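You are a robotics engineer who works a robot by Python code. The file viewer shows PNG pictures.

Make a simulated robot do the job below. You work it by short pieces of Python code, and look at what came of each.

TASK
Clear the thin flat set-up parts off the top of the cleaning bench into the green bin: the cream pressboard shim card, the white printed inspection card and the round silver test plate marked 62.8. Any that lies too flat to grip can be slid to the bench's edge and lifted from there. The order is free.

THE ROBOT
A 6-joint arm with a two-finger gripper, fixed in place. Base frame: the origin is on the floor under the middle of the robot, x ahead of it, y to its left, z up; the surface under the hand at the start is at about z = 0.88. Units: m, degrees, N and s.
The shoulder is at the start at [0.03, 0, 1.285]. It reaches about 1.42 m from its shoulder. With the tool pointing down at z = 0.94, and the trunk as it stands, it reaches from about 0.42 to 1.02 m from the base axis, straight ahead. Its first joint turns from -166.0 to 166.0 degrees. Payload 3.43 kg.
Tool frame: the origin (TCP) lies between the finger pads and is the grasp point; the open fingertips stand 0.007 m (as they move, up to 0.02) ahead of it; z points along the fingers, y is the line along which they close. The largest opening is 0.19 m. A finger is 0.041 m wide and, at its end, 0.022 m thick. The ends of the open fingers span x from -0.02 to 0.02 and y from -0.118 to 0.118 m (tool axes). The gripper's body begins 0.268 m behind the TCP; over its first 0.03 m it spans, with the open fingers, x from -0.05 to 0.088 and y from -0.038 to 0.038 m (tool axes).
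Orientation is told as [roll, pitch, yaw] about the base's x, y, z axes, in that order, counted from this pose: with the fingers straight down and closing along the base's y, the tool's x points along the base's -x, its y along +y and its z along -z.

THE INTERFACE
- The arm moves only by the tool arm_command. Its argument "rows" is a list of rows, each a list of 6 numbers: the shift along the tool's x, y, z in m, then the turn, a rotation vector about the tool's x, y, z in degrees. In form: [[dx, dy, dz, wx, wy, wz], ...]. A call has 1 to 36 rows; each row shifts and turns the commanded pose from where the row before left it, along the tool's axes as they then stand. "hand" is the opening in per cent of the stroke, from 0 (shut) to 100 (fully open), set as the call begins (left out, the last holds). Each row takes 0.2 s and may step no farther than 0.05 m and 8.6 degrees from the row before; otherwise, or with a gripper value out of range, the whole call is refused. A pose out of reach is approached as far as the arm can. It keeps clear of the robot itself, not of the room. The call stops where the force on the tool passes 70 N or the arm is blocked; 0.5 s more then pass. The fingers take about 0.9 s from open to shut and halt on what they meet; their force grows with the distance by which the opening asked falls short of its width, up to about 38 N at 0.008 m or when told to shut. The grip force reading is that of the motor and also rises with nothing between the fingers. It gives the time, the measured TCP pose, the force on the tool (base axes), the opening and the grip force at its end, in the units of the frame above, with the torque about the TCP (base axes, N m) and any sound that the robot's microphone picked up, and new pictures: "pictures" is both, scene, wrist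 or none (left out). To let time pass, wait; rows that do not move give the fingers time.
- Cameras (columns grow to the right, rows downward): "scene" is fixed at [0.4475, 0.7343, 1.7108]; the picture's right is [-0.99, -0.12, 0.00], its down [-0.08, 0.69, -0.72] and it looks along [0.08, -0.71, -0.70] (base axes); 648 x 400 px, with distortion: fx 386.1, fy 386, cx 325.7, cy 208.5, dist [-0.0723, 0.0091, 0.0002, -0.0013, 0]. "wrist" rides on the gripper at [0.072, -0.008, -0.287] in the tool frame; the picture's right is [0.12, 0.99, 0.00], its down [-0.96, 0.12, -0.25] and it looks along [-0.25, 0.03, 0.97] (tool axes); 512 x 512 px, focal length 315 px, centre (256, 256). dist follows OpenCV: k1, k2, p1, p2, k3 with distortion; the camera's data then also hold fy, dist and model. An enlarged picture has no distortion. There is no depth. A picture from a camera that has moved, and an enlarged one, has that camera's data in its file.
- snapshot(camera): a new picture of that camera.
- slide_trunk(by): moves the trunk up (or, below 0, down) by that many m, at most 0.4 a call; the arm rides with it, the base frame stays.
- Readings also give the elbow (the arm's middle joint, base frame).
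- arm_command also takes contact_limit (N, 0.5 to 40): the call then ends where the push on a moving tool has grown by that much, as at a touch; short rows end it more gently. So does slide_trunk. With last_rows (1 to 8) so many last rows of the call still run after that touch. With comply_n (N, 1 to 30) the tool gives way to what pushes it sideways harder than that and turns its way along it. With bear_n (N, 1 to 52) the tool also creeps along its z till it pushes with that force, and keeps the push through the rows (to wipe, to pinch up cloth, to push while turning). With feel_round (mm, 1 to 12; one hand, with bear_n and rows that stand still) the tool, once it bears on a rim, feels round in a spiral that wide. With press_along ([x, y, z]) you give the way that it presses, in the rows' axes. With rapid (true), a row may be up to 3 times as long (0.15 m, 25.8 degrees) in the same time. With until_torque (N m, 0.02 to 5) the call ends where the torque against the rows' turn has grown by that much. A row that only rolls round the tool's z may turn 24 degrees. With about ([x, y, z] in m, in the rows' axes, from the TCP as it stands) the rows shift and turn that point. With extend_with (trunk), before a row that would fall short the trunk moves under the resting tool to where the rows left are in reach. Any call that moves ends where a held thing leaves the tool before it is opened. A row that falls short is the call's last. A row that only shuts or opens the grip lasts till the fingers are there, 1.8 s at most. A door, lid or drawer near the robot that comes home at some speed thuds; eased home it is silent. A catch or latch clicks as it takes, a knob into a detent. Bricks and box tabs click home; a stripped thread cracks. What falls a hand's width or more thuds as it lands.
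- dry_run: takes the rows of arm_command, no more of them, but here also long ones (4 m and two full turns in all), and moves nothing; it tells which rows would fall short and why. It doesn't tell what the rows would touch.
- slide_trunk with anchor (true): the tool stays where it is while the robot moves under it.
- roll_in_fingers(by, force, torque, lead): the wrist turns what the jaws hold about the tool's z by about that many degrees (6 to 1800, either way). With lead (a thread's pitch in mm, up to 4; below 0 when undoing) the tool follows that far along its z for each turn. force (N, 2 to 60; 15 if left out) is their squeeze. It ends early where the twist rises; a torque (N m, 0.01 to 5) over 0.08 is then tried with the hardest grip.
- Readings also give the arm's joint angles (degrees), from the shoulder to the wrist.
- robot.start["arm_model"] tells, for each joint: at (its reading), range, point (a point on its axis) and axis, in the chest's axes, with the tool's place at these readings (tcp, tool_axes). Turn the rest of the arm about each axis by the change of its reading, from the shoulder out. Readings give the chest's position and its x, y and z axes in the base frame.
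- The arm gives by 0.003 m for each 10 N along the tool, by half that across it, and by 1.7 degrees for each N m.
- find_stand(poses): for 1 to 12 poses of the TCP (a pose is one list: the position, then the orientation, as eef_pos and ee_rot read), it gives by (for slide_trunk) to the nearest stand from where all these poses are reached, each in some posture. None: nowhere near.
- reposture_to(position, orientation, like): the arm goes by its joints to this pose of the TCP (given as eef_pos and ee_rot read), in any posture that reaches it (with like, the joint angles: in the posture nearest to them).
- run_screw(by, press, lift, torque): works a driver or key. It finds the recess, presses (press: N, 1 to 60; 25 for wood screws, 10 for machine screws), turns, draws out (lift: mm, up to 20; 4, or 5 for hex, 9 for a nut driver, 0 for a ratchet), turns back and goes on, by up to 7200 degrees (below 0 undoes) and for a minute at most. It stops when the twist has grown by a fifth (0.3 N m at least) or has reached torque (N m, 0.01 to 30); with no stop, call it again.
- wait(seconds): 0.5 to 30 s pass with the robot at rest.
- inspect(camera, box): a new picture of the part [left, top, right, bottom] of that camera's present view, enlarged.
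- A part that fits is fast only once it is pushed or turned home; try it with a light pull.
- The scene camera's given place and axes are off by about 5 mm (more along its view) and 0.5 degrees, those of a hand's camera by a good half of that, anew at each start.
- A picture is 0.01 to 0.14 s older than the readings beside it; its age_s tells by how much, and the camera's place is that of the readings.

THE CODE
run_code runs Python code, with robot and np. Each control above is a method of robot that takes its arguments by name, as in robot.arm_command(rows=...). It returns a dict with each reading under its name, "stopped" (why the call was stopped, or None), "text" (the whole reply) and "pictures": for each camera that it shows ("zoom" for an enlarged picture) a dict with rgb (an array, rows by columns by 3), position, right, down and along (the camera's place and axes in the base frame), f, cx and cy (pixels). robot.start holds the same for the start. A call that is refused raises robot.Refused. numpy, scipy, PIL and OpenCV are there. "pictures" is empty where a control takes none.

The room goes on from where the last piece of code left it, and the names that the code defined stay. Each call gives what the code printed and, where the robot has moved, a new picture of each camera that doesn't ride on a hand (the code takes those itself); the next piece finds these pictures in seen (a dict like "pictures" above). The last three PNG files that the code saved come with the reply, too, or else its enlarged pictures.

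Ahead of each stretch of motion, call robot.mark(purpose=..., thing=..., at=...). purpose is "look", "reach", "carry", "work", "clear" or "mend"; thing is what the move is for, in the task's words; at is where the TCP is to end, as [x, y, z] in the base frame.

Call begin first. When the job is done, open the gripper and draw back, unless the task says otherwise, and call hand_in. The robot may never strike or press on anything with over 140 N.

Request:
begin()

```text
The code runs in /workdir/runs/start0.
clock: 0.0
eef_pos: [0.7145, -0.0996, 1.2121]
ee_rot: [0.1, 0.1, 0.1]
wrist_force: [0.6, -0.5, 0.3]
torque: [0.01, -0.04, 0.0]
finger_gap: 0.19
grasp_force: 0.0
joint angles: [8.3, 25.4, 0.0, 91.0, 0.0, 63.6, -8.3]
elbow: [0.3112, -0.0407, 1.7803]
trunk travel left (down, up): [-0.262, 0.178]
chest position: [0.0019, 0.0002, 1.2836]
chest axes: [[1.0, -0.0002, -0.0008], [0.0002, 1.0, 0.0], [0.0008, 0.0, 1.0]]
at 0 s; pictures: scene
```

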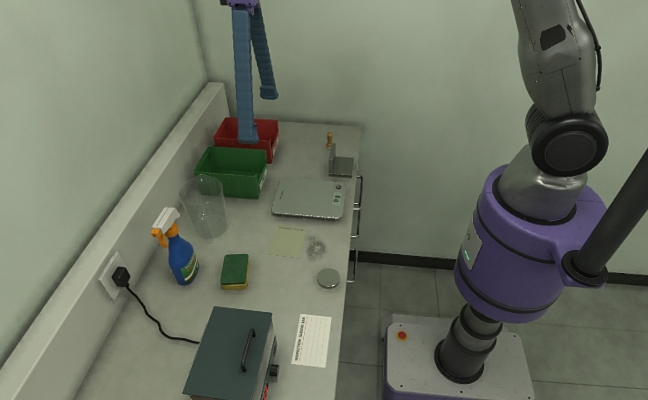

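```python
from PIL import Image
import json
print({k:(v if k not in('pictures',) else list(v)) for k,v in robot.start.items()})
s=robot.snapshot(camera="scene"); w=robot.snapshot(camera="wrist")
S0=s['pictures']['scene']; W0=w['pictures']['wrist']
print({k:v for k,v in S0.items() if k!='rgb'}); print({k:v for k,v in W0.items() if k!='rgb'})
Image.fromarray(W0['rgb']).resize((1024,1024),Image.LANCZOS).save('w0.png')
z=robot.inspect(camera="scene",box=[160,100,400,400])
Z0=z['pictures']['zoom']; print({k:v for k,v in Z0.items() if k!='rgb'}, Z0['rgb'].shape)
Image.fromarray(Z0['rgb']).save('z0.png')
```

```text
{'stopped': None, 'text': 'clock: 0.0\neef_pos: [0.7145, -0.0996, 1.2121]\nee_rot: [0.1, 0.1, 0.1]\nwrist_force: [0.6, -0.5, 0.3]\ntorque: [0.01, -0.04, 0.0]\nfinger_gap: 0.19\ngrasp_force: 0.0\njoint angles: [8.3, 25.4, 0.0, 91.0, 0.0, 63.6, -8.3]\nelbow: [0.3112, -0.0407, 1.7803]\ntrunk travel left (down, up): [-0.262, 0.178]\nchest position: [0.0019, 0.0002, 1.2836]\nchest axes: [[1.0, -0.0002, -0.0008], [0.0002, 1.0, 0.0], [0.0008, 0.0, 1.0]]', 'clock': 0.0, 'eef_pos': [0.7145, -0.0996, 1.2121], 'ee_rot': [0.1, 0.1, 0.1], 'wrist_force': [0.6, -0.5, 0.3], 'torque': [0.01, -0.04, 0.0], 'finger_gap': 0.19, 'grasp_force': 0.0, 'joint angles': [8.3, 25.4, 0.0, 91.0, 0.0, 63.6, -8.3], 'elbow': [0.3112, -0.0407, 1.7803], 'trunk travel left (down, up)': [-0.262, 0.178], 'chest position': [0.0019, 0.0002, 1.2836], 'chest axes': [[1.0, -0.0002, -0.0008], [0.0002, 1.0, 0.0], [0.0008, 0.0, 1.0]], 'pictures': ['scene', 'wrist'], 'arm_model': {'at': [8.28, 25.41, 0.0, 90.97, 0.0, 63.62, -8.27], 'range': [[-164.0, 164.0], [-84.0, 118.0], [0.0, 0.0], [2.0, 147.0], [-164.0, 164.0], [-115.0, 115.0], [-172.0, 172.0]], 'point': [[0.0291, 0.0, -0.1765], [0.0289, 0.0, 0.0015], [0.1014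, -0.0106, 0.156], [0.3108, -0.0411, 0.4973], [0.4526, -0.0617, 0.4766], [0.7119, -0.0994, 0.3469], [0.712, -0.0994, 0.2769]], 'axis': [[0.0008, 0.0, -1.0], [0.144, 0.9896, 0.0001], [0.0, 0.0, 0.0], [0.144, 0.9896, 0.0001], [0.8869, -0.129, -0.4436], [0.1439, 0.9896, 0.0], [0.0007, -0.0001, -1.0]], 'slides': [False, False, False, False, False, False, False], 'tcp': [0.7122, -0.0994, -0.0681], 'tool_axes': [[-1.0, 0.0, -0.0007], [0.0, 1.0, -0.0001], [0.0007, -0.0001, -1.0]]}}
{'position': array([0.4475, 0.7343, 1.7108]), 'right': array([-0.9932, -0.1163,  0.    ]), 'down': array([-0.0809,  0.6905, -0.7188]), 'along': array([ 0.0836, -0.7139, -0.6952]), 'f': 386.1, 'cx': 325.7, 'cy': 208.5, 'fy': 386.0, 'dist': array([-0.0723,  0.0091,  0.0002, -0.0013,  0.    ]), 'model': 'radial', 'age_s': 0.113}
{'position': array([ 0.6419, -0.1083,  1.5008]), 'right': array([-1.189e-01,  9.929e-01, -3.000e-04]), 'down': array([0.9624, 0.1153, 0.2456]), 'along': array([ 0.2439,  0.029 , -0.9693]), 'f': 315.1, 'cx': 256.0, 'cy': 256.0, 'age_s': 0.042}
{'position': array([0.4475, 0.7343, 1.7108]), 'right': array([-0.9932, -0.1163,  0.    ]), 'down': array([-0.0809,  0.6905, -0.7188]), 'along': array([ 0.0836, -0.7139, -0.6952]), 'f': 498.8, 'cx': 384.9, 'cy': 142.7, 'age_s': 0.113} (398, 648, 3)
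at 0 s; pictures: w0.png, z0.png
```

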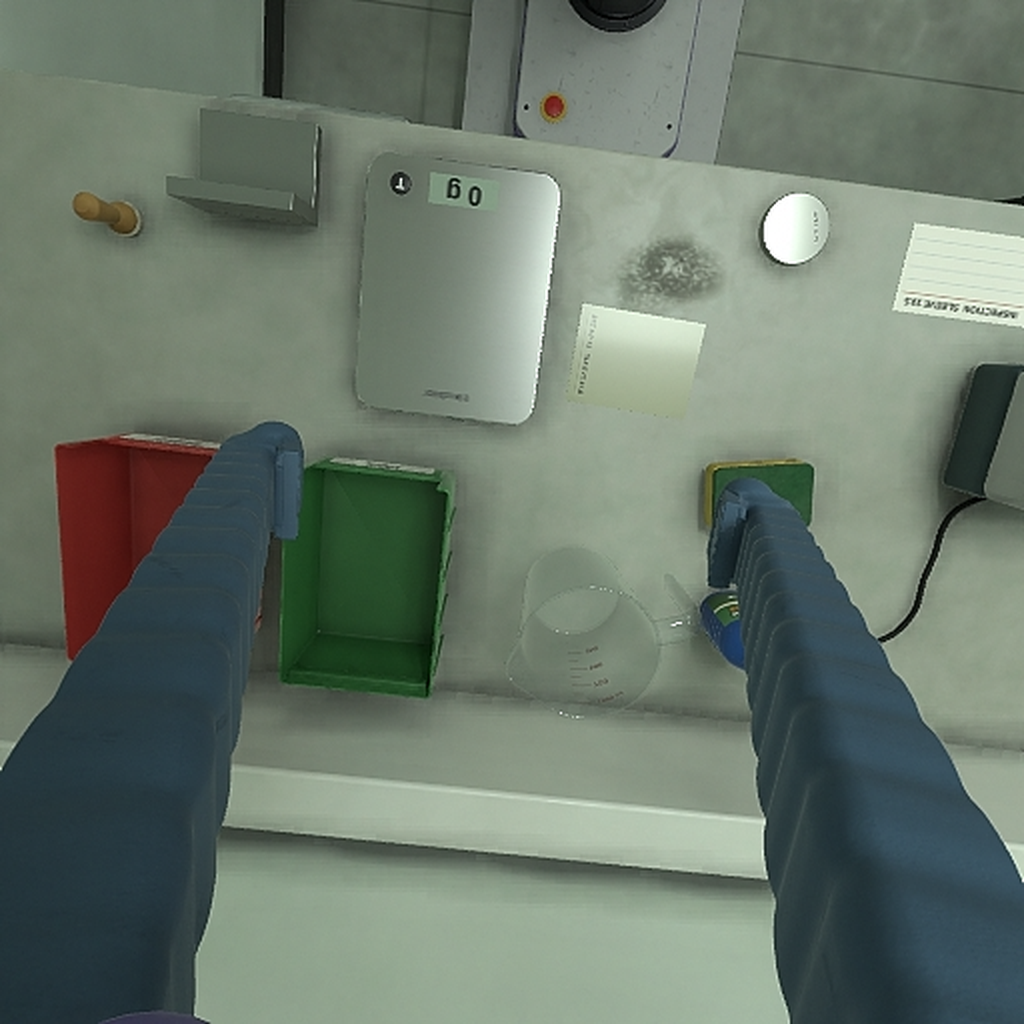

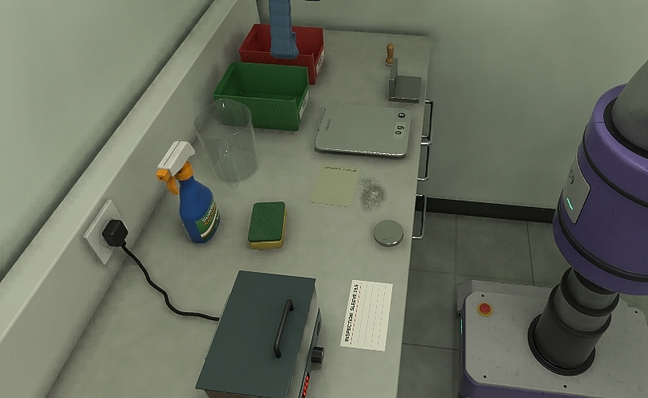

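```python
def zoom(cam,box,name):
    z=robot.inspect(camera=cam,box=box)['pictures']['zoom']
    im=Image.fromarray(z['rgb']); 
    im.resize((im.width*2,im.height*2),Image.LANCZOS).save(name)
    print(name,z['rgb'].shape,{k:v for k,v in z.items() if k in('f','cx','cy')})
    return z
Za=zoom('scene',[255,215,365,295],'za.png')
Zb=zoom('scene',[270,300,380,380],'zb.png')
Zc=zoom('wrist',[270,70,430,230],'zc.png')
```

```text
za.png (398, 648, 3) {'f': 1907.1, 'cx': 401.8, 'cy': -32.2}
zb.png (398, 648, 3) {'f': 1862.8, 'cx': 326.8, 'cy': -443.3}
zc.png (512, 512, 3) {'f': 1008.2, 'cx': -44.8, 'cy': 595.2}
at 0 s; pictures: za.png, zb.png, zc.png
```

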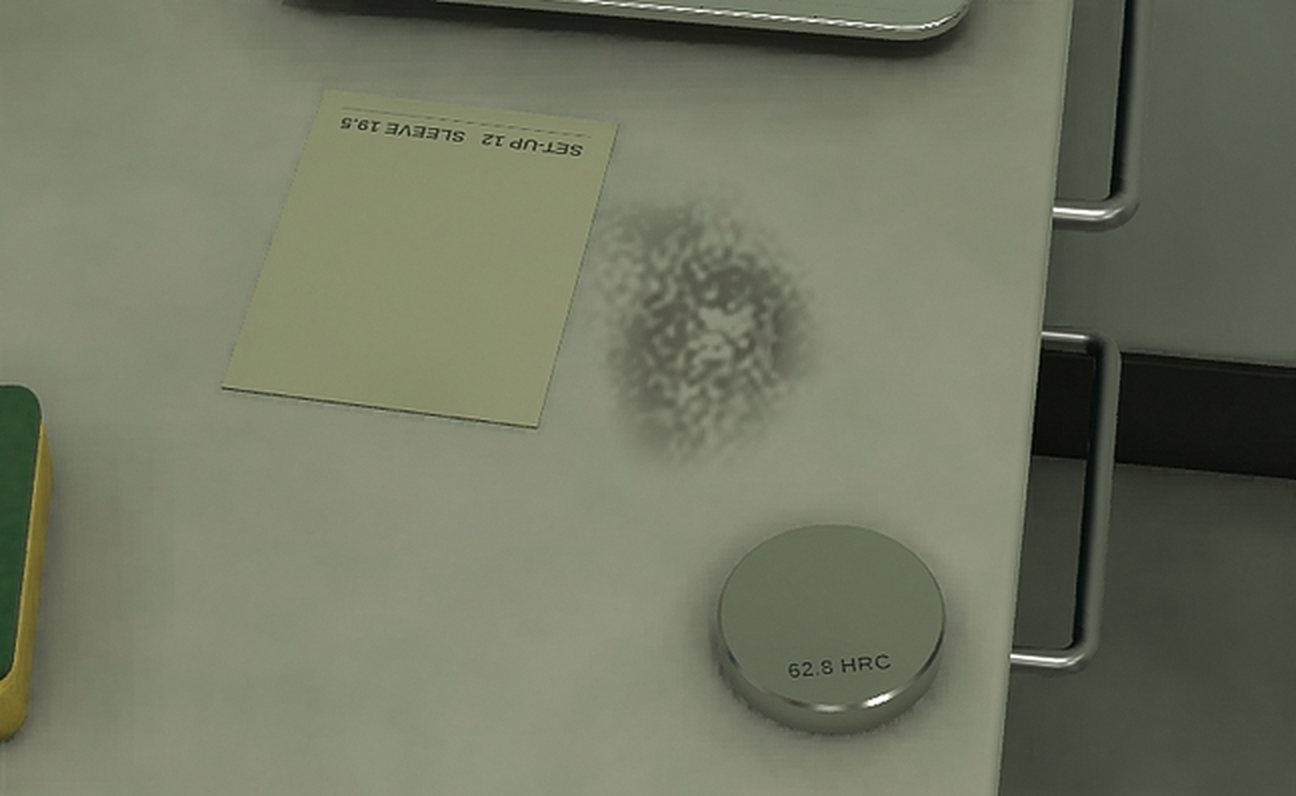

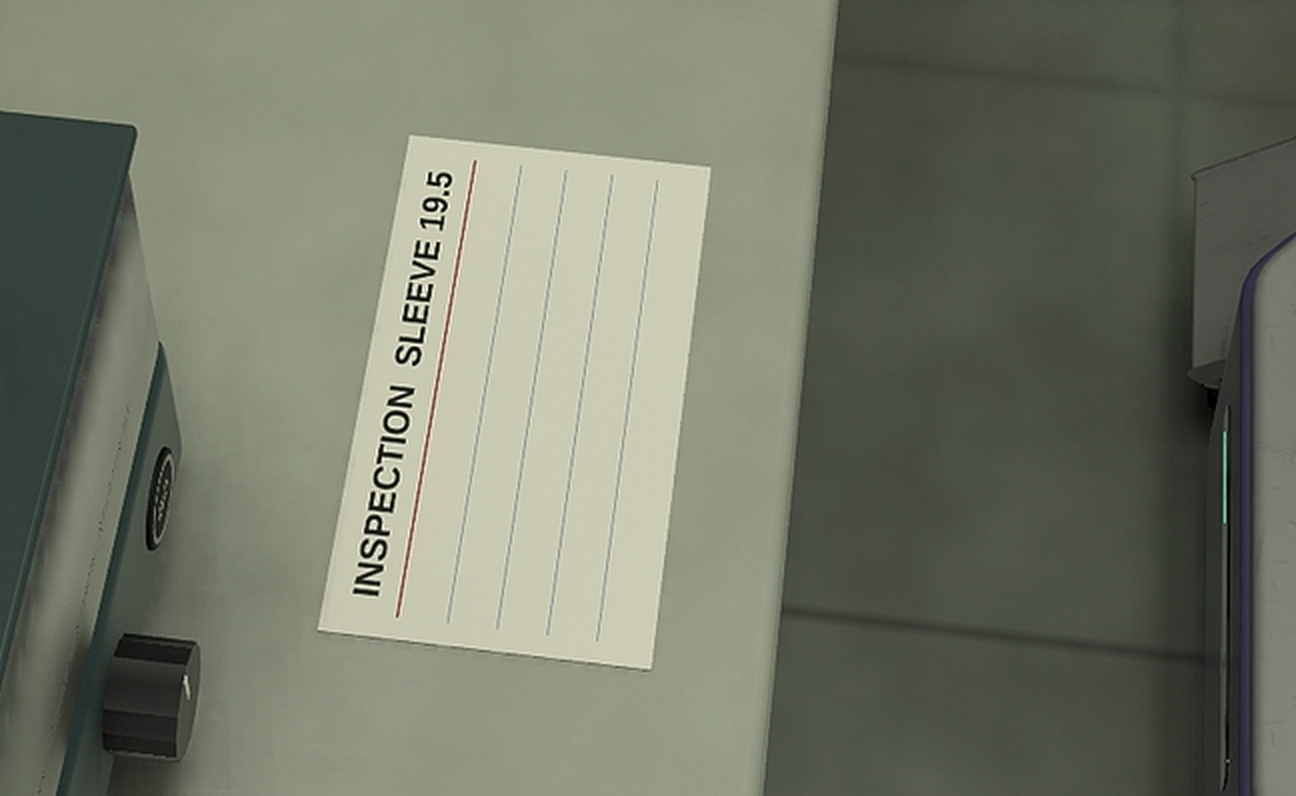

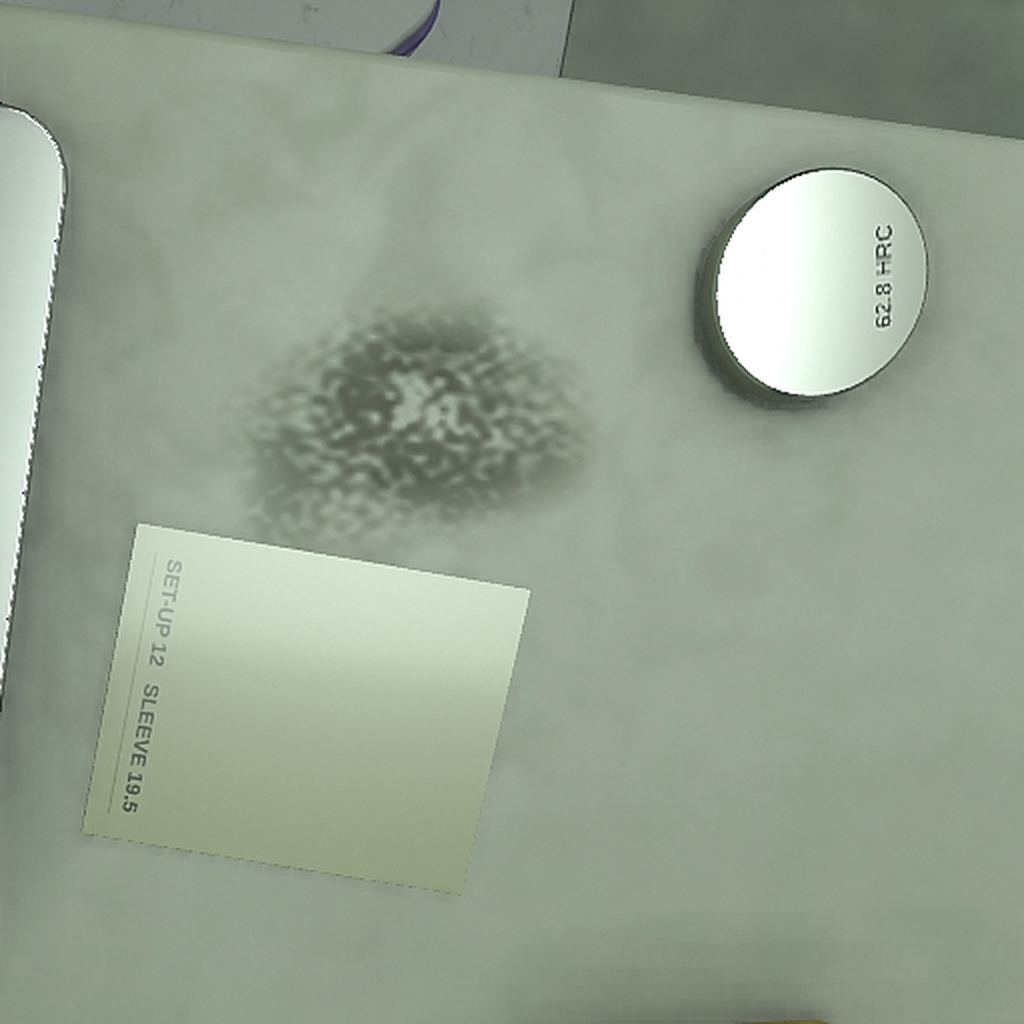

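```python
import cv2
def ray(P,u,v,s=1):
    u=(u+0.5)/s-0.5 if False else u/s; v=v/s
    x=(u-P['cx'])/P['f']; y=(v-P['cy'])/P.get('fy',P['f'])
    if 'dist' in P and P['dist'] is not None:
        x,y=cv2.undistortPoints(np.array([[[x,y]]],float),np.eye(3),np.array(P['dist'],float))[0,0]
    d=np.array(P['along'])+x*np.array(P['right'])+y*np.array(P['down'])
    return np.array(P['position']),d/np.linalg.norm(d)
def onz(P,u,v,z,s=1):
    o,d=ray(P,u,v,s); return o+d*(z-o[2])/d[2]
def tri(*rs):
    A=np.zeros((3,3));b=np.zeros(3)
    for o,d in rs:
        M=np.eye(3)-np.outer(d,d);A+=M;b+=M@o
    p=np.linalg.solve(A,b)
    return p,[float(np.linalg.norm(np.cross(p-o,d))) for o,d in rs]
def proj(P,p,s=1):
    q=np.array(p)-P['position']; x=q@P['right']/(q@P['along']); y=q@P['down']/(q@P['along'])
    if 'dist' in P:
        k=P['dist']; r2=x*x+y*y; f=1+k[0]*r2+k[1]*r2*r2
        x,y=x*f+2*k[2]*x*y+k[3]*(r2+2*x*x), y*f+k[2]*(r2+2*y*y)+2*k[3]*x*y
    return np.array([x*P['f']+P['cx'],y*P.get('fy',P['f'])+P['cy']])*s
np.set_printoptions(precision=4,suppress=True)
pa=[(618,124),(539,426),(221,387),(324,89)]; pc=[(138,523),(530,590),(461,895),(83,832)]
for a,c in zip(pa,pc): print('shim',tri(ray(Za,*a,2),ray(Zc,*c,2)), onz(Za,*a,.88,2),onz(Zc,*c,.88,2))
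print('plate',tri(ray(Za,832,615,2),ray(Zc,822,282,2)), tri(ray(Za,839,666,2),ray(Zc,884,277,2)))
for p in [(720,615),(944,615),(832,524),(832,707)]: print(onz(Za,*p,.892,2))
for p in [(410,135),(711,167),(652,669),(318,629)]: print('insp',onz(Zb,*p,.88,2))
print(tri(ray(Zb,410,135,2),ray(W0,893,310,2)),tri(ray(Zb,711,167,2),ray(W0,914,223,2)))
for p in [(838,0),(764,796)]: print('edge',onz(Zb,*p,.88,2))
for p in [(1073,0),(999,796)]: print('edge',onz(Za,*p,.88,2))
for p in [(0,5),(1024,139)]: print('edge w',onz(Zc,*p,.88,2))
Zd=zoom('scene',[180,110,300,210],'zd.png')
Ze=zoom('wrist',[110,210,260,360],'ze.png')
Zf=zoom('scene',[310,160,410,300],'zf.png')
```

```text
shim (array([ 0.592 , -0.0454,  0.8668]), [0.0033759569606151845, 0.0033759569606154065]) [ 0.593  -0.0322  0.88  ] [ 0.5899 -0.0475  0.88  ]
shim (array([0.5966, 0.074 , 0.8689]), [0.0028268123654122306, 0.002826812365412504]) [0.5974 0.0834 0.88  ] [0.5947 0.0702 0.88  ]
shim (array([0.6887, 0.0705, 0.8682]), [0.0025377561928280144, 0.0025377561928275594]) [0.6879 0.0801 0.88  ] [0.6854 0.0666 0.88  ]
shim (array([ 0.684 , -0.0491,  0.8664]), [0.0028717078689479416, 0.0028717078689479555]) [ 0.683  -0.0361  0.88  ] [ 0.6803 -0.051   0.88  ]
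plate (array([0.5061, 0.1368, 0.8814]), [0.0038502143470316064, 0.00385021434703162]) (array([0.5027, 0.1535, 0.8824]), [0.0035697886221512164, 0.0035697886221511595])
[0.538  0.1491 0.892 ]
[0.48   0.1423 0.892 ]
[0.5122 0.1165 0.892 ]
[0.5058 0.1741 0.892 ]
insp [0.5651 0.253  0.88  ]
insp [0.4895 0.2531 0.88  ]
insp [0.4894 0.3791 0.88  ]
insp [0.5654 0.3789 0.88  ]
(array([0.5632, 0.2477, 0.8721]), [0.0031898348002962467, 0.0031898348002963404]) (array([0.4865, 0.2469, 0.8714]), [0.0036022093913302016, 0.0036022093913302628])
edge [0.4621 0.2017 0.88  ]
edge [0.4619 0.404  0.88  ]
edge [ 0.4617 -0.1002  0.88  ]
edge [0.4615 0.1877 0.88  ]
edge w [ 0.4595 -0.1053  0.88  ]
edge w [0.4589 0.1843 0.88  ]
zd.png (398, 648, 3) {'f': 1513.7, 'cx': 663.8, 'cy': 392.0}
ze.png (512, 512, 3) {'f': 1075.4, 'cx': 498.3, 'cy': 157.0}
zf.png (398, 648, 3) {'f': 1088.9, 'cx': 226.2, 'cy': 137.6}
at 0 s; pictures: zd.png, ze.png, zf.png
```

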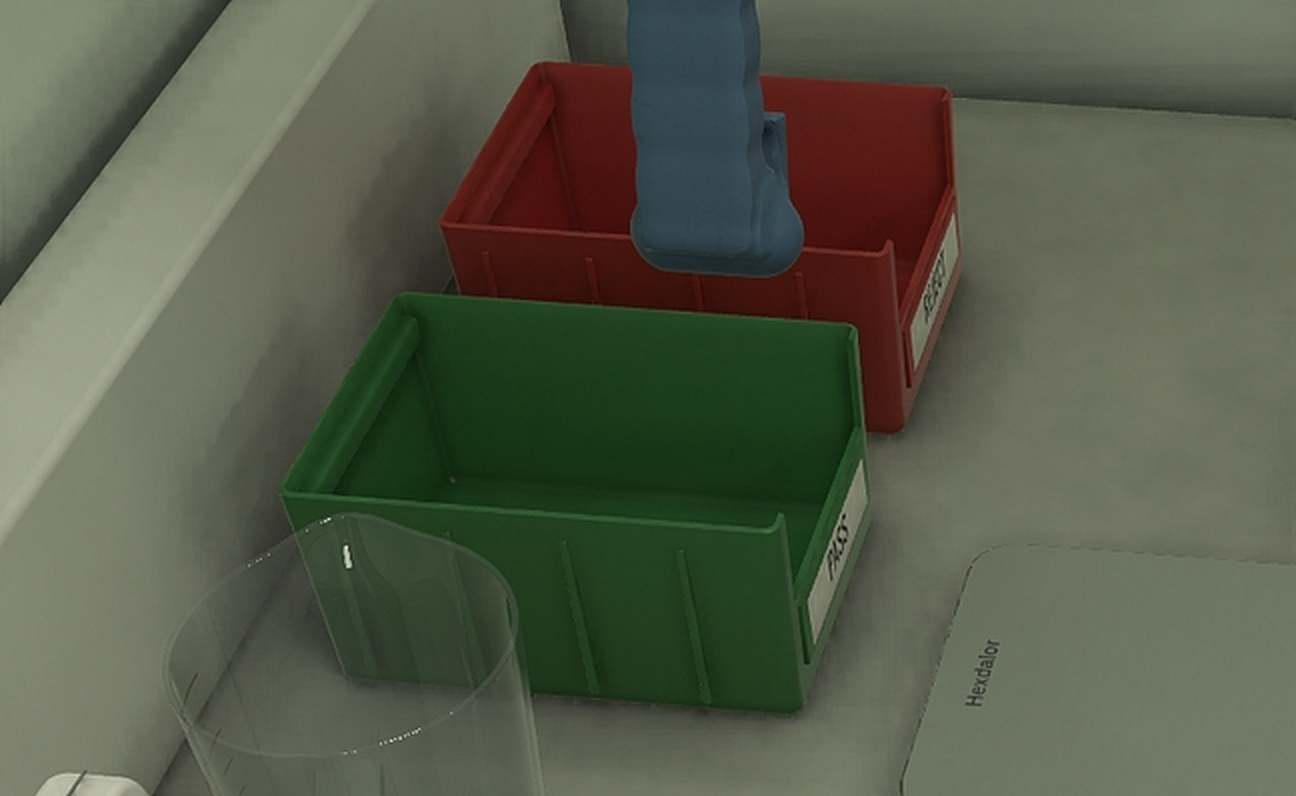

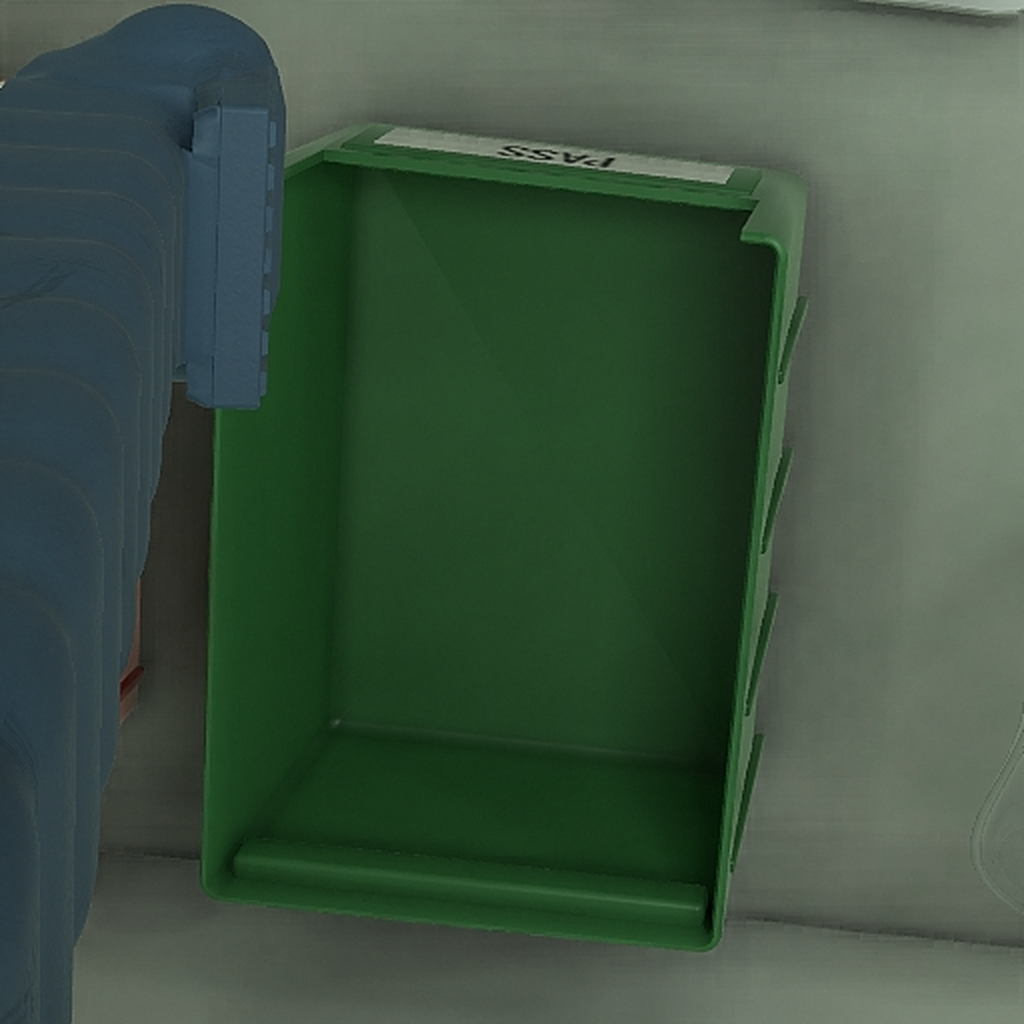

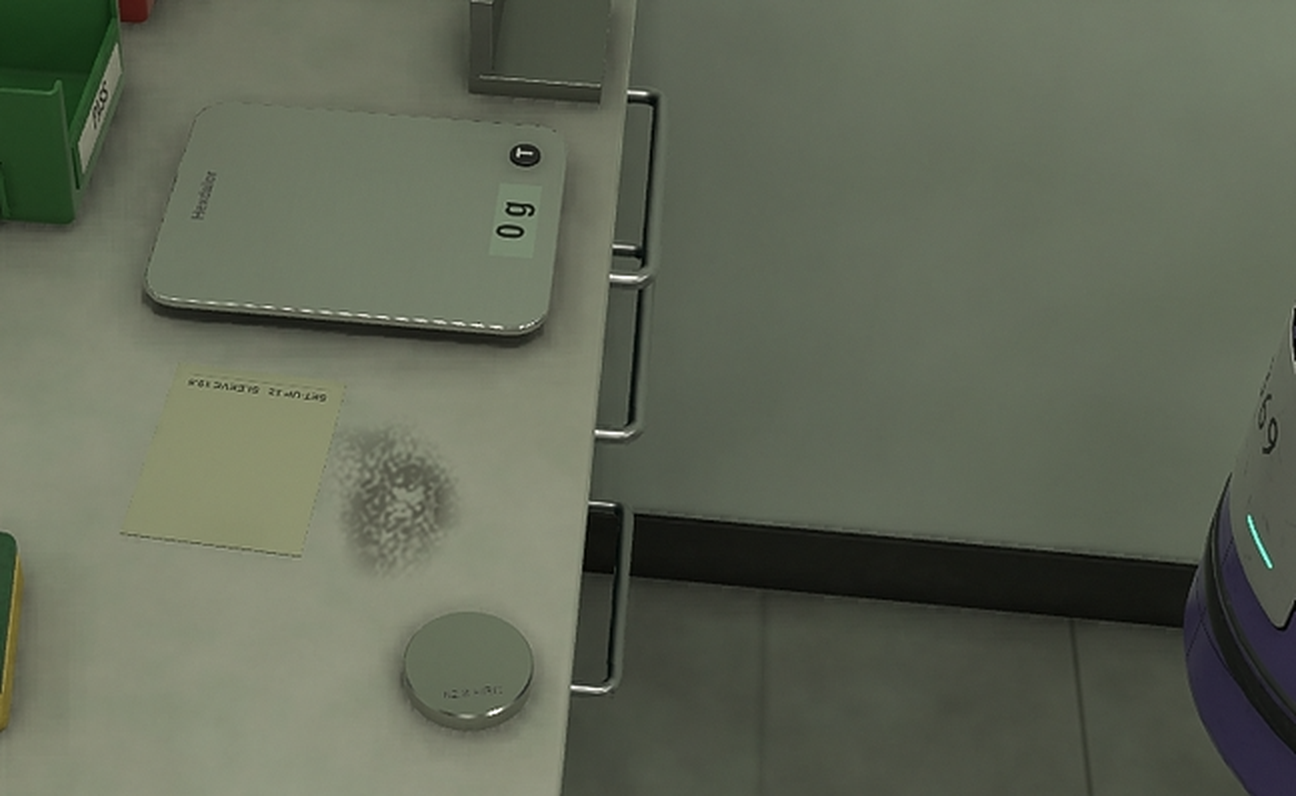

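```python
for n,a,c in [('back +y top',(283,491),(716,948)),('back -y top',(400,294),(204,893)),('front +y top',(778,530),(778,241)),('floor back -y',(452,481),(336,723)),('lip -y',(860,428),(326,152))]:
    print(n,tri(ray(Zd,*a,2),ray(Ze,*c,2)))
print('front -y top',onz(Zd,855,325,0.975,2),'bottom',onz(Zd,800,712,0.87,2),onz(Zd,345,677,0.87,2))
# handles: assume stacked, y range from hypothesised z
for a,b in [((655,95),(648,279)),((645,250),(633,435)),((625,508),(610,690))]:
    for zz in (0.82,0.7,0.6,0.45,0.35): print(zz,onz(Zf,*a,zz,2),onz(Zf,*b,zz,2))
    print()
print('jug rim',tri(ray(Zd,345,514,2),ray(W0,507,668,2)))
print('scale',onz(W0,560,180,.89,2),onz(W0,535,415,.89,2))
Zg=zoom('scene',[215,70,295,150],'zg.png')
Zh=zoom('wrist',[330,220,420,310],'zh.png')
Zi=zoom('wrist',[80,10,240,170],'zi.png')
```

```text
back +y top (array([ 0.9652, -0.148 ,  0.9657]), [0.0005901486710682267, 0.0005901486710681344])
back -y top (array([ 0.9689, -0.2916,  0.9594]), [0.0007032303082650586, 0.0007032303082649615])
front +y top (array([ 0.7655, -0.1499,  0.963 ]), [0.0007694434459333143, 0.0007694434459331602])
floor back -y (array([ 0.962 , -0.2836,  0.8641]), [0.0002467425355882957, 0.00024674253558838635])
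lip -y (array([ 0.7675, -0.28  ,  0.9138]), [0.0016900581923425674, 0.001690058192342491])
front -y top [ 0.7624 -0.2704  0.975 ] bottom [ 0.7682 -0.1461  0.87  ] [ 0.9607 -0.1451  0.87  ]
0.82 [ 0.4446 -0.3613  0.82  ] [ 0.4402 -0.1906  0.82  ]
0.7 [ 0.4442 -0.5088  0.7   ] [ 0.4392 -0.3152  0.7   ]
0.6 [ 0.4438 -0.6318  0.6   ] [ 0.4383 -0.4191  0.6   ]
0.45 [ 0.4433 -0.8163  0.45  ] [ 0.4371 -0.5748  0.45  ]
0.35 [ 0.443  -0.9393  0.35  ] [ 0.4363 -0.6786  0.35  ]

0.82 [ 0.4432 -0.2152  0.82  ] [ 0.4419 -0.0671  0.82  ]
0.7 [ 0.4426 -0.3432  0.7   ] [ 0.4411 -0.1751  0.7   ]
0.6 [ 0.4422 -0.4497  0.6   ] [ 0.4405 -0.265   0.6   ]
0.45 [ 0.4414 -0.6096  0.45  ] [ 0.4396 -0.4     0.45  ]
0.35 [ 0.441  -0.7162  0.35  ] [ 0.4389 -0.4899  0.35  ]

0.82 [ 0.4432 -0.0149  0.82  ] [0.4436 0.1018 0.82  ]
0.7 [ 0.4426 -0.1158  0.7   ] [0.443  0.0166 0.7   ]
0.6 [ 0.4421 -0.1999  0.6   ] [ 0.4426 -0.0544  0.6   ]
0.45 [ 0.4414 -0.3261  0.45  ] [ 0.4419 -0.1609  0.45  ]
0.35 [ 0.4409 -0.4102  0.35  ] [ 0.4415 -0.2319  0.35  ]

jug rim (array([ 0.9031, -0.0814,  1.0124]), [0.0013577820993583224, 0.0013577820993586343])
scale [ 0.4906 -0.0839  0.89  ] [ 0.6974 -0.0795  0.89  ]
zg.png (398, 648, 3) {'f': 1873.1, 'cx': 670.7, 'cy': 681.9}
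zh.png (512, 512, 3) {'f': 1792.4, 'cx': -421.0, 'cy': 204.8}
zi.png (512, 512, 3) {'f': 1008.2, 'cx': 563.2, 'cy': 787.2}
at 0 s; pictures: zg.png, zh.png, zi.png
```

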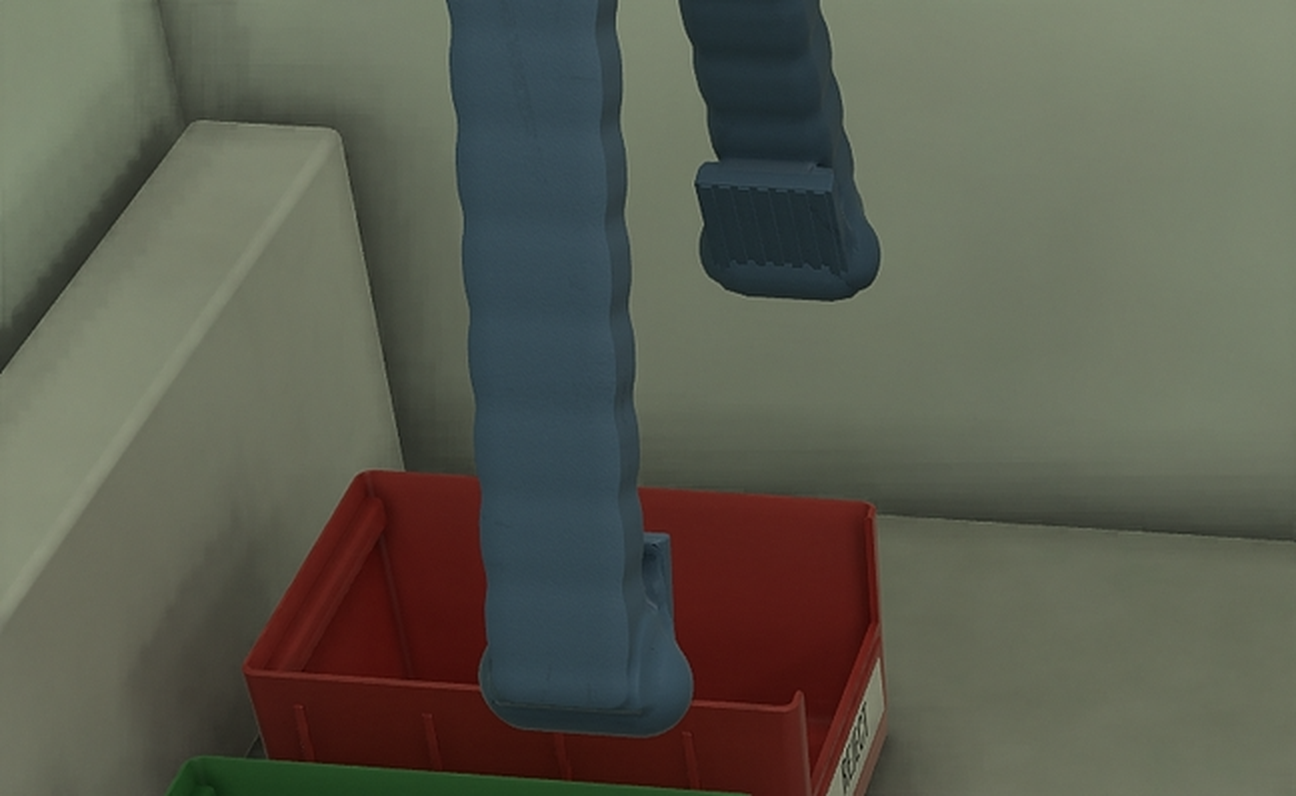

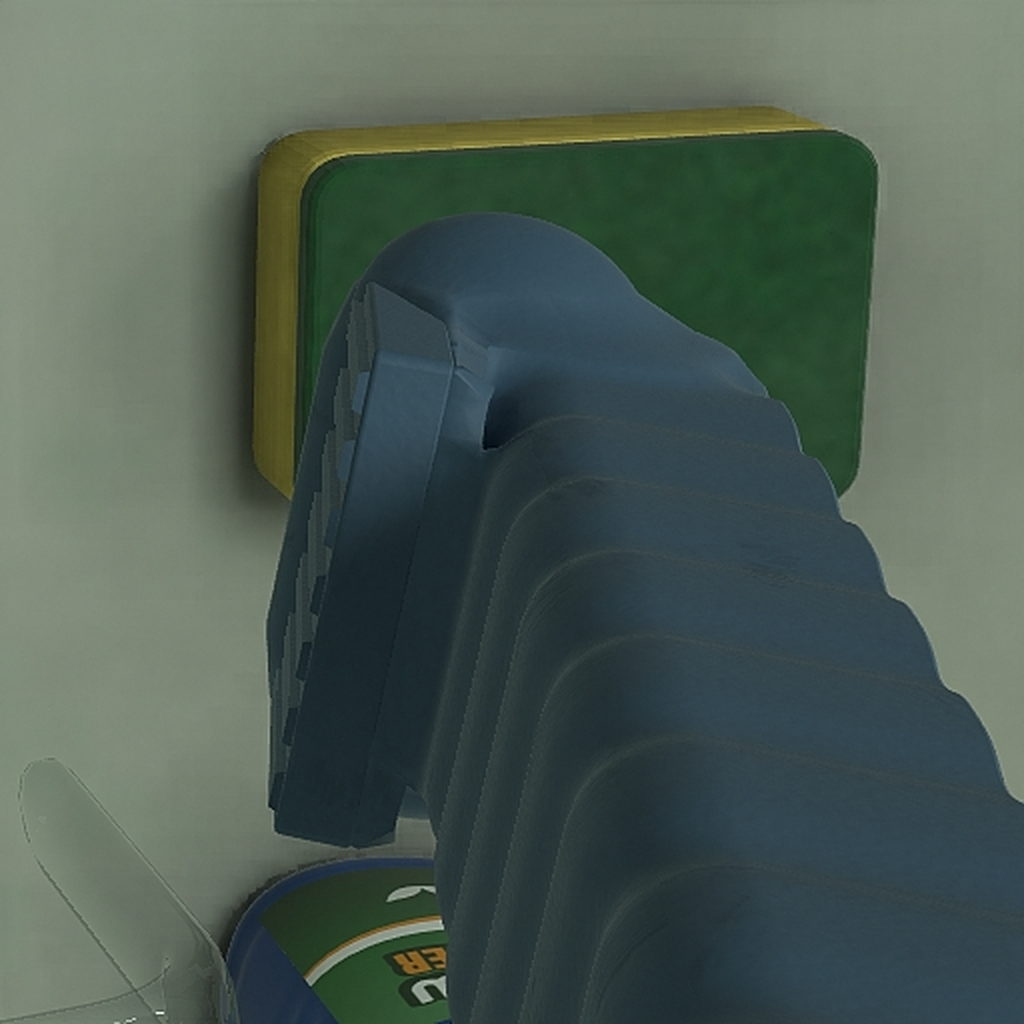

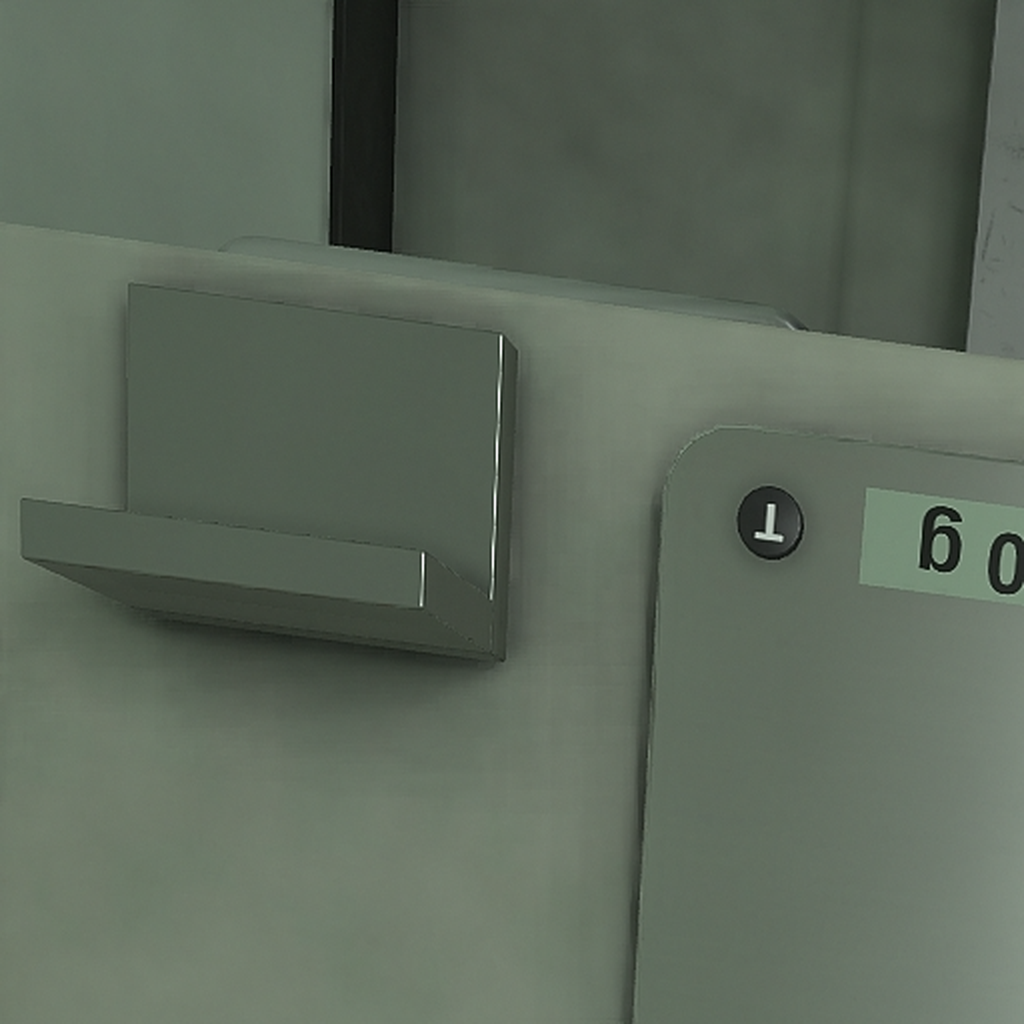

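```python
from scipy.spatial.transform import Rotation as Rot, Slerp, RotationSpline
from scipy.interpolate import PchipInterpolator
R0=np.diag([-1.,1,-1])
def Rof(e): return Rot.from_euler('xyz',e,degrees=True).as_matrix()@R0
def Eof(R): return Rot.from_matrix(R@R0).as_euler('xyz',degrees=True)
last=robot.start
def pose(): return np.array(last['eef_pos']),Rof(last['ee_rot'])
def torows(ps,start):
    p,R=start; rows=[]
    for q,Q in ps:
        rows.append([*map(float,R.T@(np.array(q)-p)),*map(float,Rot.from_matrix(R.T@Q).as_rotvec(degrees=True))]); p,R=np.array(q),Q
    return rows
def path(wps,start=None,v=0.042,w=7.5,ease=(1,1)):
    start=start or pose(); W=[start]+[(np.array(p,float),R) for p,R in wps]
    t=[0]
    for (a,A),(b,B) in zip(W,W[1:]): t.append(t[-1]+max(np.linalg.norm(b-a)/v,np.degrees(Rot.from_matrix(A.T@B).magnitude())/w,1e-3))
    P=PchipInterpolator(t,np.array([x[0] for x in W])); S=Slerp(t,Rot.from_matrix([x[1] for x in W]))
    tt=np.linspace(0,t[-1],600); pp=P(tt); rr=S(tt)
    c=np.r_[0,np.cumsum(np.maximum(np.linalg.norm(np.diff(pp,axis=0),axis=1)/v,np.degrees((rr[:-1].inv()*rr[1:]).magnitude())/w)+1e-9)]
    n=1
    while True:
        k=np.arange(n); sp=np.ones(n)
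        if ease[0]: sp=np.minimum(sp,(k+1)/2.5)
        if ease[1]: sp=np.minimum(sp,(n-k)/3.)
        if sp.sum()>=c[-1]: break
        n+=1
    ts=np.interp(np.cumsum(sp)/sp.sum()*c[-1],c,tt)
    return [(P(x),S(min(x,t[-1])).as_matrix()) for x in ts]
def show(r):
    print({k:r.get(k) for k in('stopped','clock','eef_pos','ee_rot','wrist_force','torque','finger_gap','grasp_force','joint angles','chest position')})
    ex=[l for l in r['text'].split('\n') if not l.startswith(('clock','eef_pos','ee_rot','wrist_force','torque','finger_gap','grasp_force','joint angles','elbow','trunk travel','chest'))]
    if ex: print(ex)
def cmd(rows,**kw):
    global last
    last=robot.arm_command(rows=rows,**kw); show(last); return last
def go(wps,v=0.042,w=7.5,ease=(1,1),start=None,**kw):
    st=start or pose(); return cmd(torows(path(wps,st,v,w,ease),st),**kw)
AM=robot.start['arm_model']
def fk(q,chest=np.array([0.0019,0.0002,1.2836])):
    R=np.eye(3);t=np.zeros(3);pts=[]
    for i in range(7):
        a=np.array(AM['axis'][i]);p=np.array(AM['point'][i]); pts.append(R@p+t+chest)
        if np.linalg.norm(a)<.5: continue
        Q=Rot.from_rotvec(a/np.linalg.norm(a)*np.radians(q[i]-AM['at'][i])).as_matrix()
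        t=t+R@(p-Q@p);R=R@Q
    return R@np.array(AM['tcp'])+t+chest,R@np.array(AM['tool_axes']).T,pts
from scipy.optimize import least_squares
def ik(p,R,q0,chest=np.array([0.0019,0.0002,1.2836])):
    def f(q):
        a,A,_=fk(q,chest); return np.r_[(a-p)*3,Rot.from_matrix(A@R.T).as_rotvec(),1e-6*(q-q0)]
    s=least_squares(f,np.array(q0,float)); return s.x,np.linalg.norm(s.fun)
def Rpinch(a,tilt=0,side=1):
    # fingers level, heading a degrees to the right of +x, tipped down by tilt; closing line upright
    a=np.radians(a);t=np.radians(tilt)
    z=np.array([np.cos(a)*np.cos(t),-np.sin(a)*np.cos(t),-np.sin(t)]); x=side*np.array([np.sin(a),np.cos(a),0]); return np.c_[x,np.cross(z,x),z]
q0=np.array(AM['at'])
for p,a in [((.435,.31,.88),0),((.435,.32,.88),15),((.435,.34,.88),30),((.43,.03,.88),40),((.43,.05,.88),50),((.43,.17,.88),25)]:
  for side in (1,-1):
    st=(np.array([.48,p[1],.95]),Rof([0,0,0])); q,_=ik(*st,q0); qs=[]
    for pp,RR in path([(p,Rpinch(a,0,side))],st): q,e=ik(pp,RR,q); qs.append(q)
    print(p,a,side,len(qs),q.round(0),round(e,4),'elbow',fk(q)[2][3],'wrist',fk(q)[2][5],'maxstep',np.abs(np.diff(qs,axis=0)).max().round(0))
    print('   ',robot.dry_run(rows=torows([st,(p,Rpinch(a,0,side))],pose()))['text'][:400])
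```

```text
(0.435, 0.31, 0.88) 0 1 18 [-92.  91.  -0. 131.  91. -89. 133.] 0.0 elbow [0.0104 0.5686 1.2262] wrist [0.02   0.3099 0.8799] maxstep 43.0
    would fall short: row 2 (row 2: the arm can't take that pose from this posture; short by 0.073 m and 105.0 degrees; no clear posture reaches the last pose from here; with extend_with the robot looks for a place from which the rows are in reach)
(0.435, 0.31, 0.88) 0 -1 18 [-92.  91.  -0. 131. -89.  89. 133.] 0.0 elbow [0.0104 0.5686 1.2265] wrist [0.02   0.3101 0.8801] maxstep 18.0
    would fall short: row 2 (row 2: the arm would meet the robot's body; short by 0.024 m and 35.0 degrees; no clear posture reaches the last pose from here; with extend_with the robot looks for a place from which the rows are in reach)
(0.435, 0.32, 0.88) 15 1 20 [-90.  85.   0. 120. -77.  84. 295.] 0.0 elbow [0.0348 0.5719 1.2874] wrist [0.0341 0.4274 0.88  ] maxstep 106.0
    would fall short: row 2 (row 2: the arm can't take that pose from this posture; short by 0.073 m and 114.0 degrees; no clear posture reaches the last pose from here; it does with the tool turned by [8.0, 29.0, 0.0] degrees about the base axes; with extend_with the robot looks for a place from which the rows are in reach)
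(0.435, 0.32, 0.88) 15 -1 17 [-90.  85.   0. 120. -77.  84. 115.] 0.0 elbow [0.0349 0.5719 1.2875] wrist [0.0342 0.4275 0.8801] maxstep 15.0
    would fall short: row 2 (row 2: the arm would meet the robot's body; short by 0.018 m and 24.0 degrees; no clear posture reaches the last pose from here; it does with the tool turned by [-8.0, -29.0, 0.0] degrees about the base axes; with extend_with the robot looks for a place from which the rows are in reach)
(0.435, 0.34, 0.88) 30 1 21 [-85.  83.   0. 106. -65.  86. 278.] 0.0 elbow [0.0771 0.5695 1.3118] wrist [0.0756 0.5475 0.88  ] maxstep 100.0
    would fall short: row 2 (row 2: the arm can't take that pose from this posture; short by 0.074 m and 123.0 degrees; no clear posture reaches the last pose from here; it does with the tool turned by [-5.0, -9.0, -11.0] degrees about the base axes; with extend_with the robot looks for a place from which the rows are in reach)
(0.435, 0.34, 0.88) 30 -1 16 [-85.  83.   0. 106. -65.  86.  98.] 0.0 elbow [0.0771 0.5695 1.3118] wrist [0.0756 0.5476 0.8801] maxstep 12.0
    would fall short: row 2 (row 2: the arm would meet the robot's body; short by 0.007 m and 9.0 degrees; no clear posture reaches the last pose from here; it does with the tool turned by [-5.0, -9.0, -11.0] degrees about the base axes; with extend_with the robot looks for a place from which the rows are in reach)
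(0.43, 0.03, 0.88) 40 1 22 [-75.  92.  -0. 132. 289.  73. -50.] 0.0 elbow [0.1806 0.5487 1.2246] wrist [0.1121 0.2968 0.88  ] maxstep 115.0
    would fall short: row 2 (row 2: joint 3 at its end (1 is at the shoulder); short by 0.081 m and 136.0 degrees; another posture of the arm reaches the last pose; with extend_with the robot looks for a place from which the rows are in reach)
(0.43, 0.03, 0.88) 40 -1 16 [-75.  92.   0. 132. -71.  73. 130.] 0.0 elbow [0.1806 0.5487 1.2247] wrist [0.1121 0.2968 0.8801] maxstep 35.0
    would fall short: row 2 (row 2: joint 3 at its end (1 is at the shoulder); short by 0.063 m and 73.0 degrees; another posture of the arm reaches the last pose; with extend_with the robot looks for a place from which the rows are in reach)
(0.43, 0.05, 0.88) 50 1 23 [-70.  87.  -0. 124. 117. -75. 117.] 0.0 elbow [0.224  0.5382 1.2726] wrist [0.1632 0.3679 0.8799] maxstep 43.0
    would fall short: row 2 (row 2: joint 3 at its end (1 is at the shoulder); short by 0.081 m and 142.0 degrees; another posture of the arm reaches the last pose; with extend_with the robot looks for a place from which the rows are in reach)
(0.43, 0.05, 0.88) 50 -1 15 [-70.  87.  -0. 124. -63.  75. 117.] 0.0 elbow [0.2242 0.5382 1.2728] wrist [0.1633 0.368  0.8801] maxstep 30.0
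    every row is in reach
(0.43, 0.17, 0.88) 25 1 20 [-86.  89.  -0. 128. 107. -77. 125.] 0.0 elbow [0.0683 0.5696 1.2492] wrist [0.0538 0.3453 0.8799] maxstep 33.0
    would fall short: row 2 (row 2: the arm can't take that pose from this posture; short by 0.08 m and 125.0 degrees; no clear posture reaches the last pose from here; it does with the tool turned by [-4.0, -10.0, -11.0] degrees about the base axes; with extend_with the robot looks for a place from which the rows are in reach)
(0.43, 0.17, 0.88) 25 -1 17 [-86.  89.   0. 128. -73.  77. 125.] 0.0 elbow [0.0684 0.5696 1.2495] wrist [0.0539 0.3455 0.8801] maxstep 24.0
    would fall short: row 2 (row 2: the arm would meet the robot's body; short by 0.007 m and 9.0 degrees; no clear posture reaches the last pose from here; it does with the tool turned by [-4.0, -10.0, -11.0] degrees about the base axes; with extend_with the robot looks for a place from which the rows are in reach)
at 0 s; pictures: scene
```

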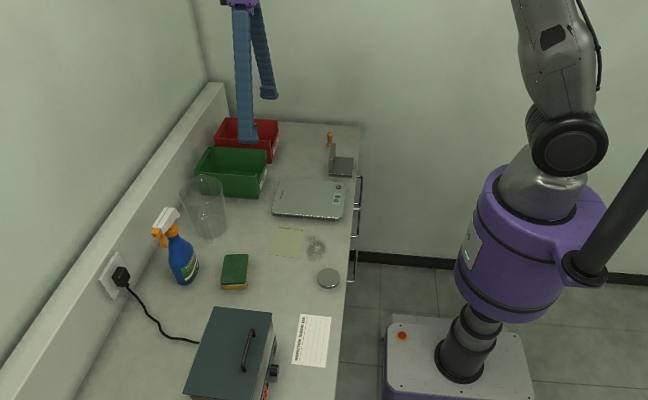

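```python
robot.mark(purpose="reach",thing="round silver test plate marked 62.8",at=[0.505,0.137,0.893])
r=go([((0.53,0.11,1.02),Rof([0,0,0])),((0.505,0.137,0.935),Rof([0,0,0]))],hand=45,pictures='wrist')
W1=robot.snapshot(camera='wrist')['pictures']['wrist']
Image.fromarray(W1['rgb']).resize((1024,1024),Image.LANCZOS).save('w1.png')
c=proj(W1,[.505,.137,.882]); print(c)
Z1=zoom('wrist',[int(c[0]-80),int(c[1]-80),int(c[0]+80),int(c[1]+80)],'z1.png')
Z1s=zoom('scene',[275,235,385,305],'z1s.png')
```

```text
{'stopped': None, 'clock': 3.6, 'eef_pos': [0.5055, 0.1367, 0.9373], 'ee_rot': [0.1, 0.1, 0.0], 'wrist_force': [-0.2, 0.3, 0.1], 'torque': [-0.02, -0.04, 0.01], 'finger_gap': 0.086, 'grasp_force': 0.1, 'joint angles': [-16.1, 30.5, 0.0, 132.9, 0.1, 16.7, 16.1], 'chest position': [0.0015, 0.0002, 1.2836]}
["joints allow a turn about the tool's z of: [150.0, -190.0]"]
[255.8331 243.8148]
z1.png (512, 512, 3) {'f': 1008.2, 'cx': 259.2, 'cy': 297.6}
z1s.png (398, 648, 3) {'f': 2173.6, 'cx': 299.0, 'cy': -149.3}
at 4 s; pictures: scene, w1.png, z1.png, z1s.png
```

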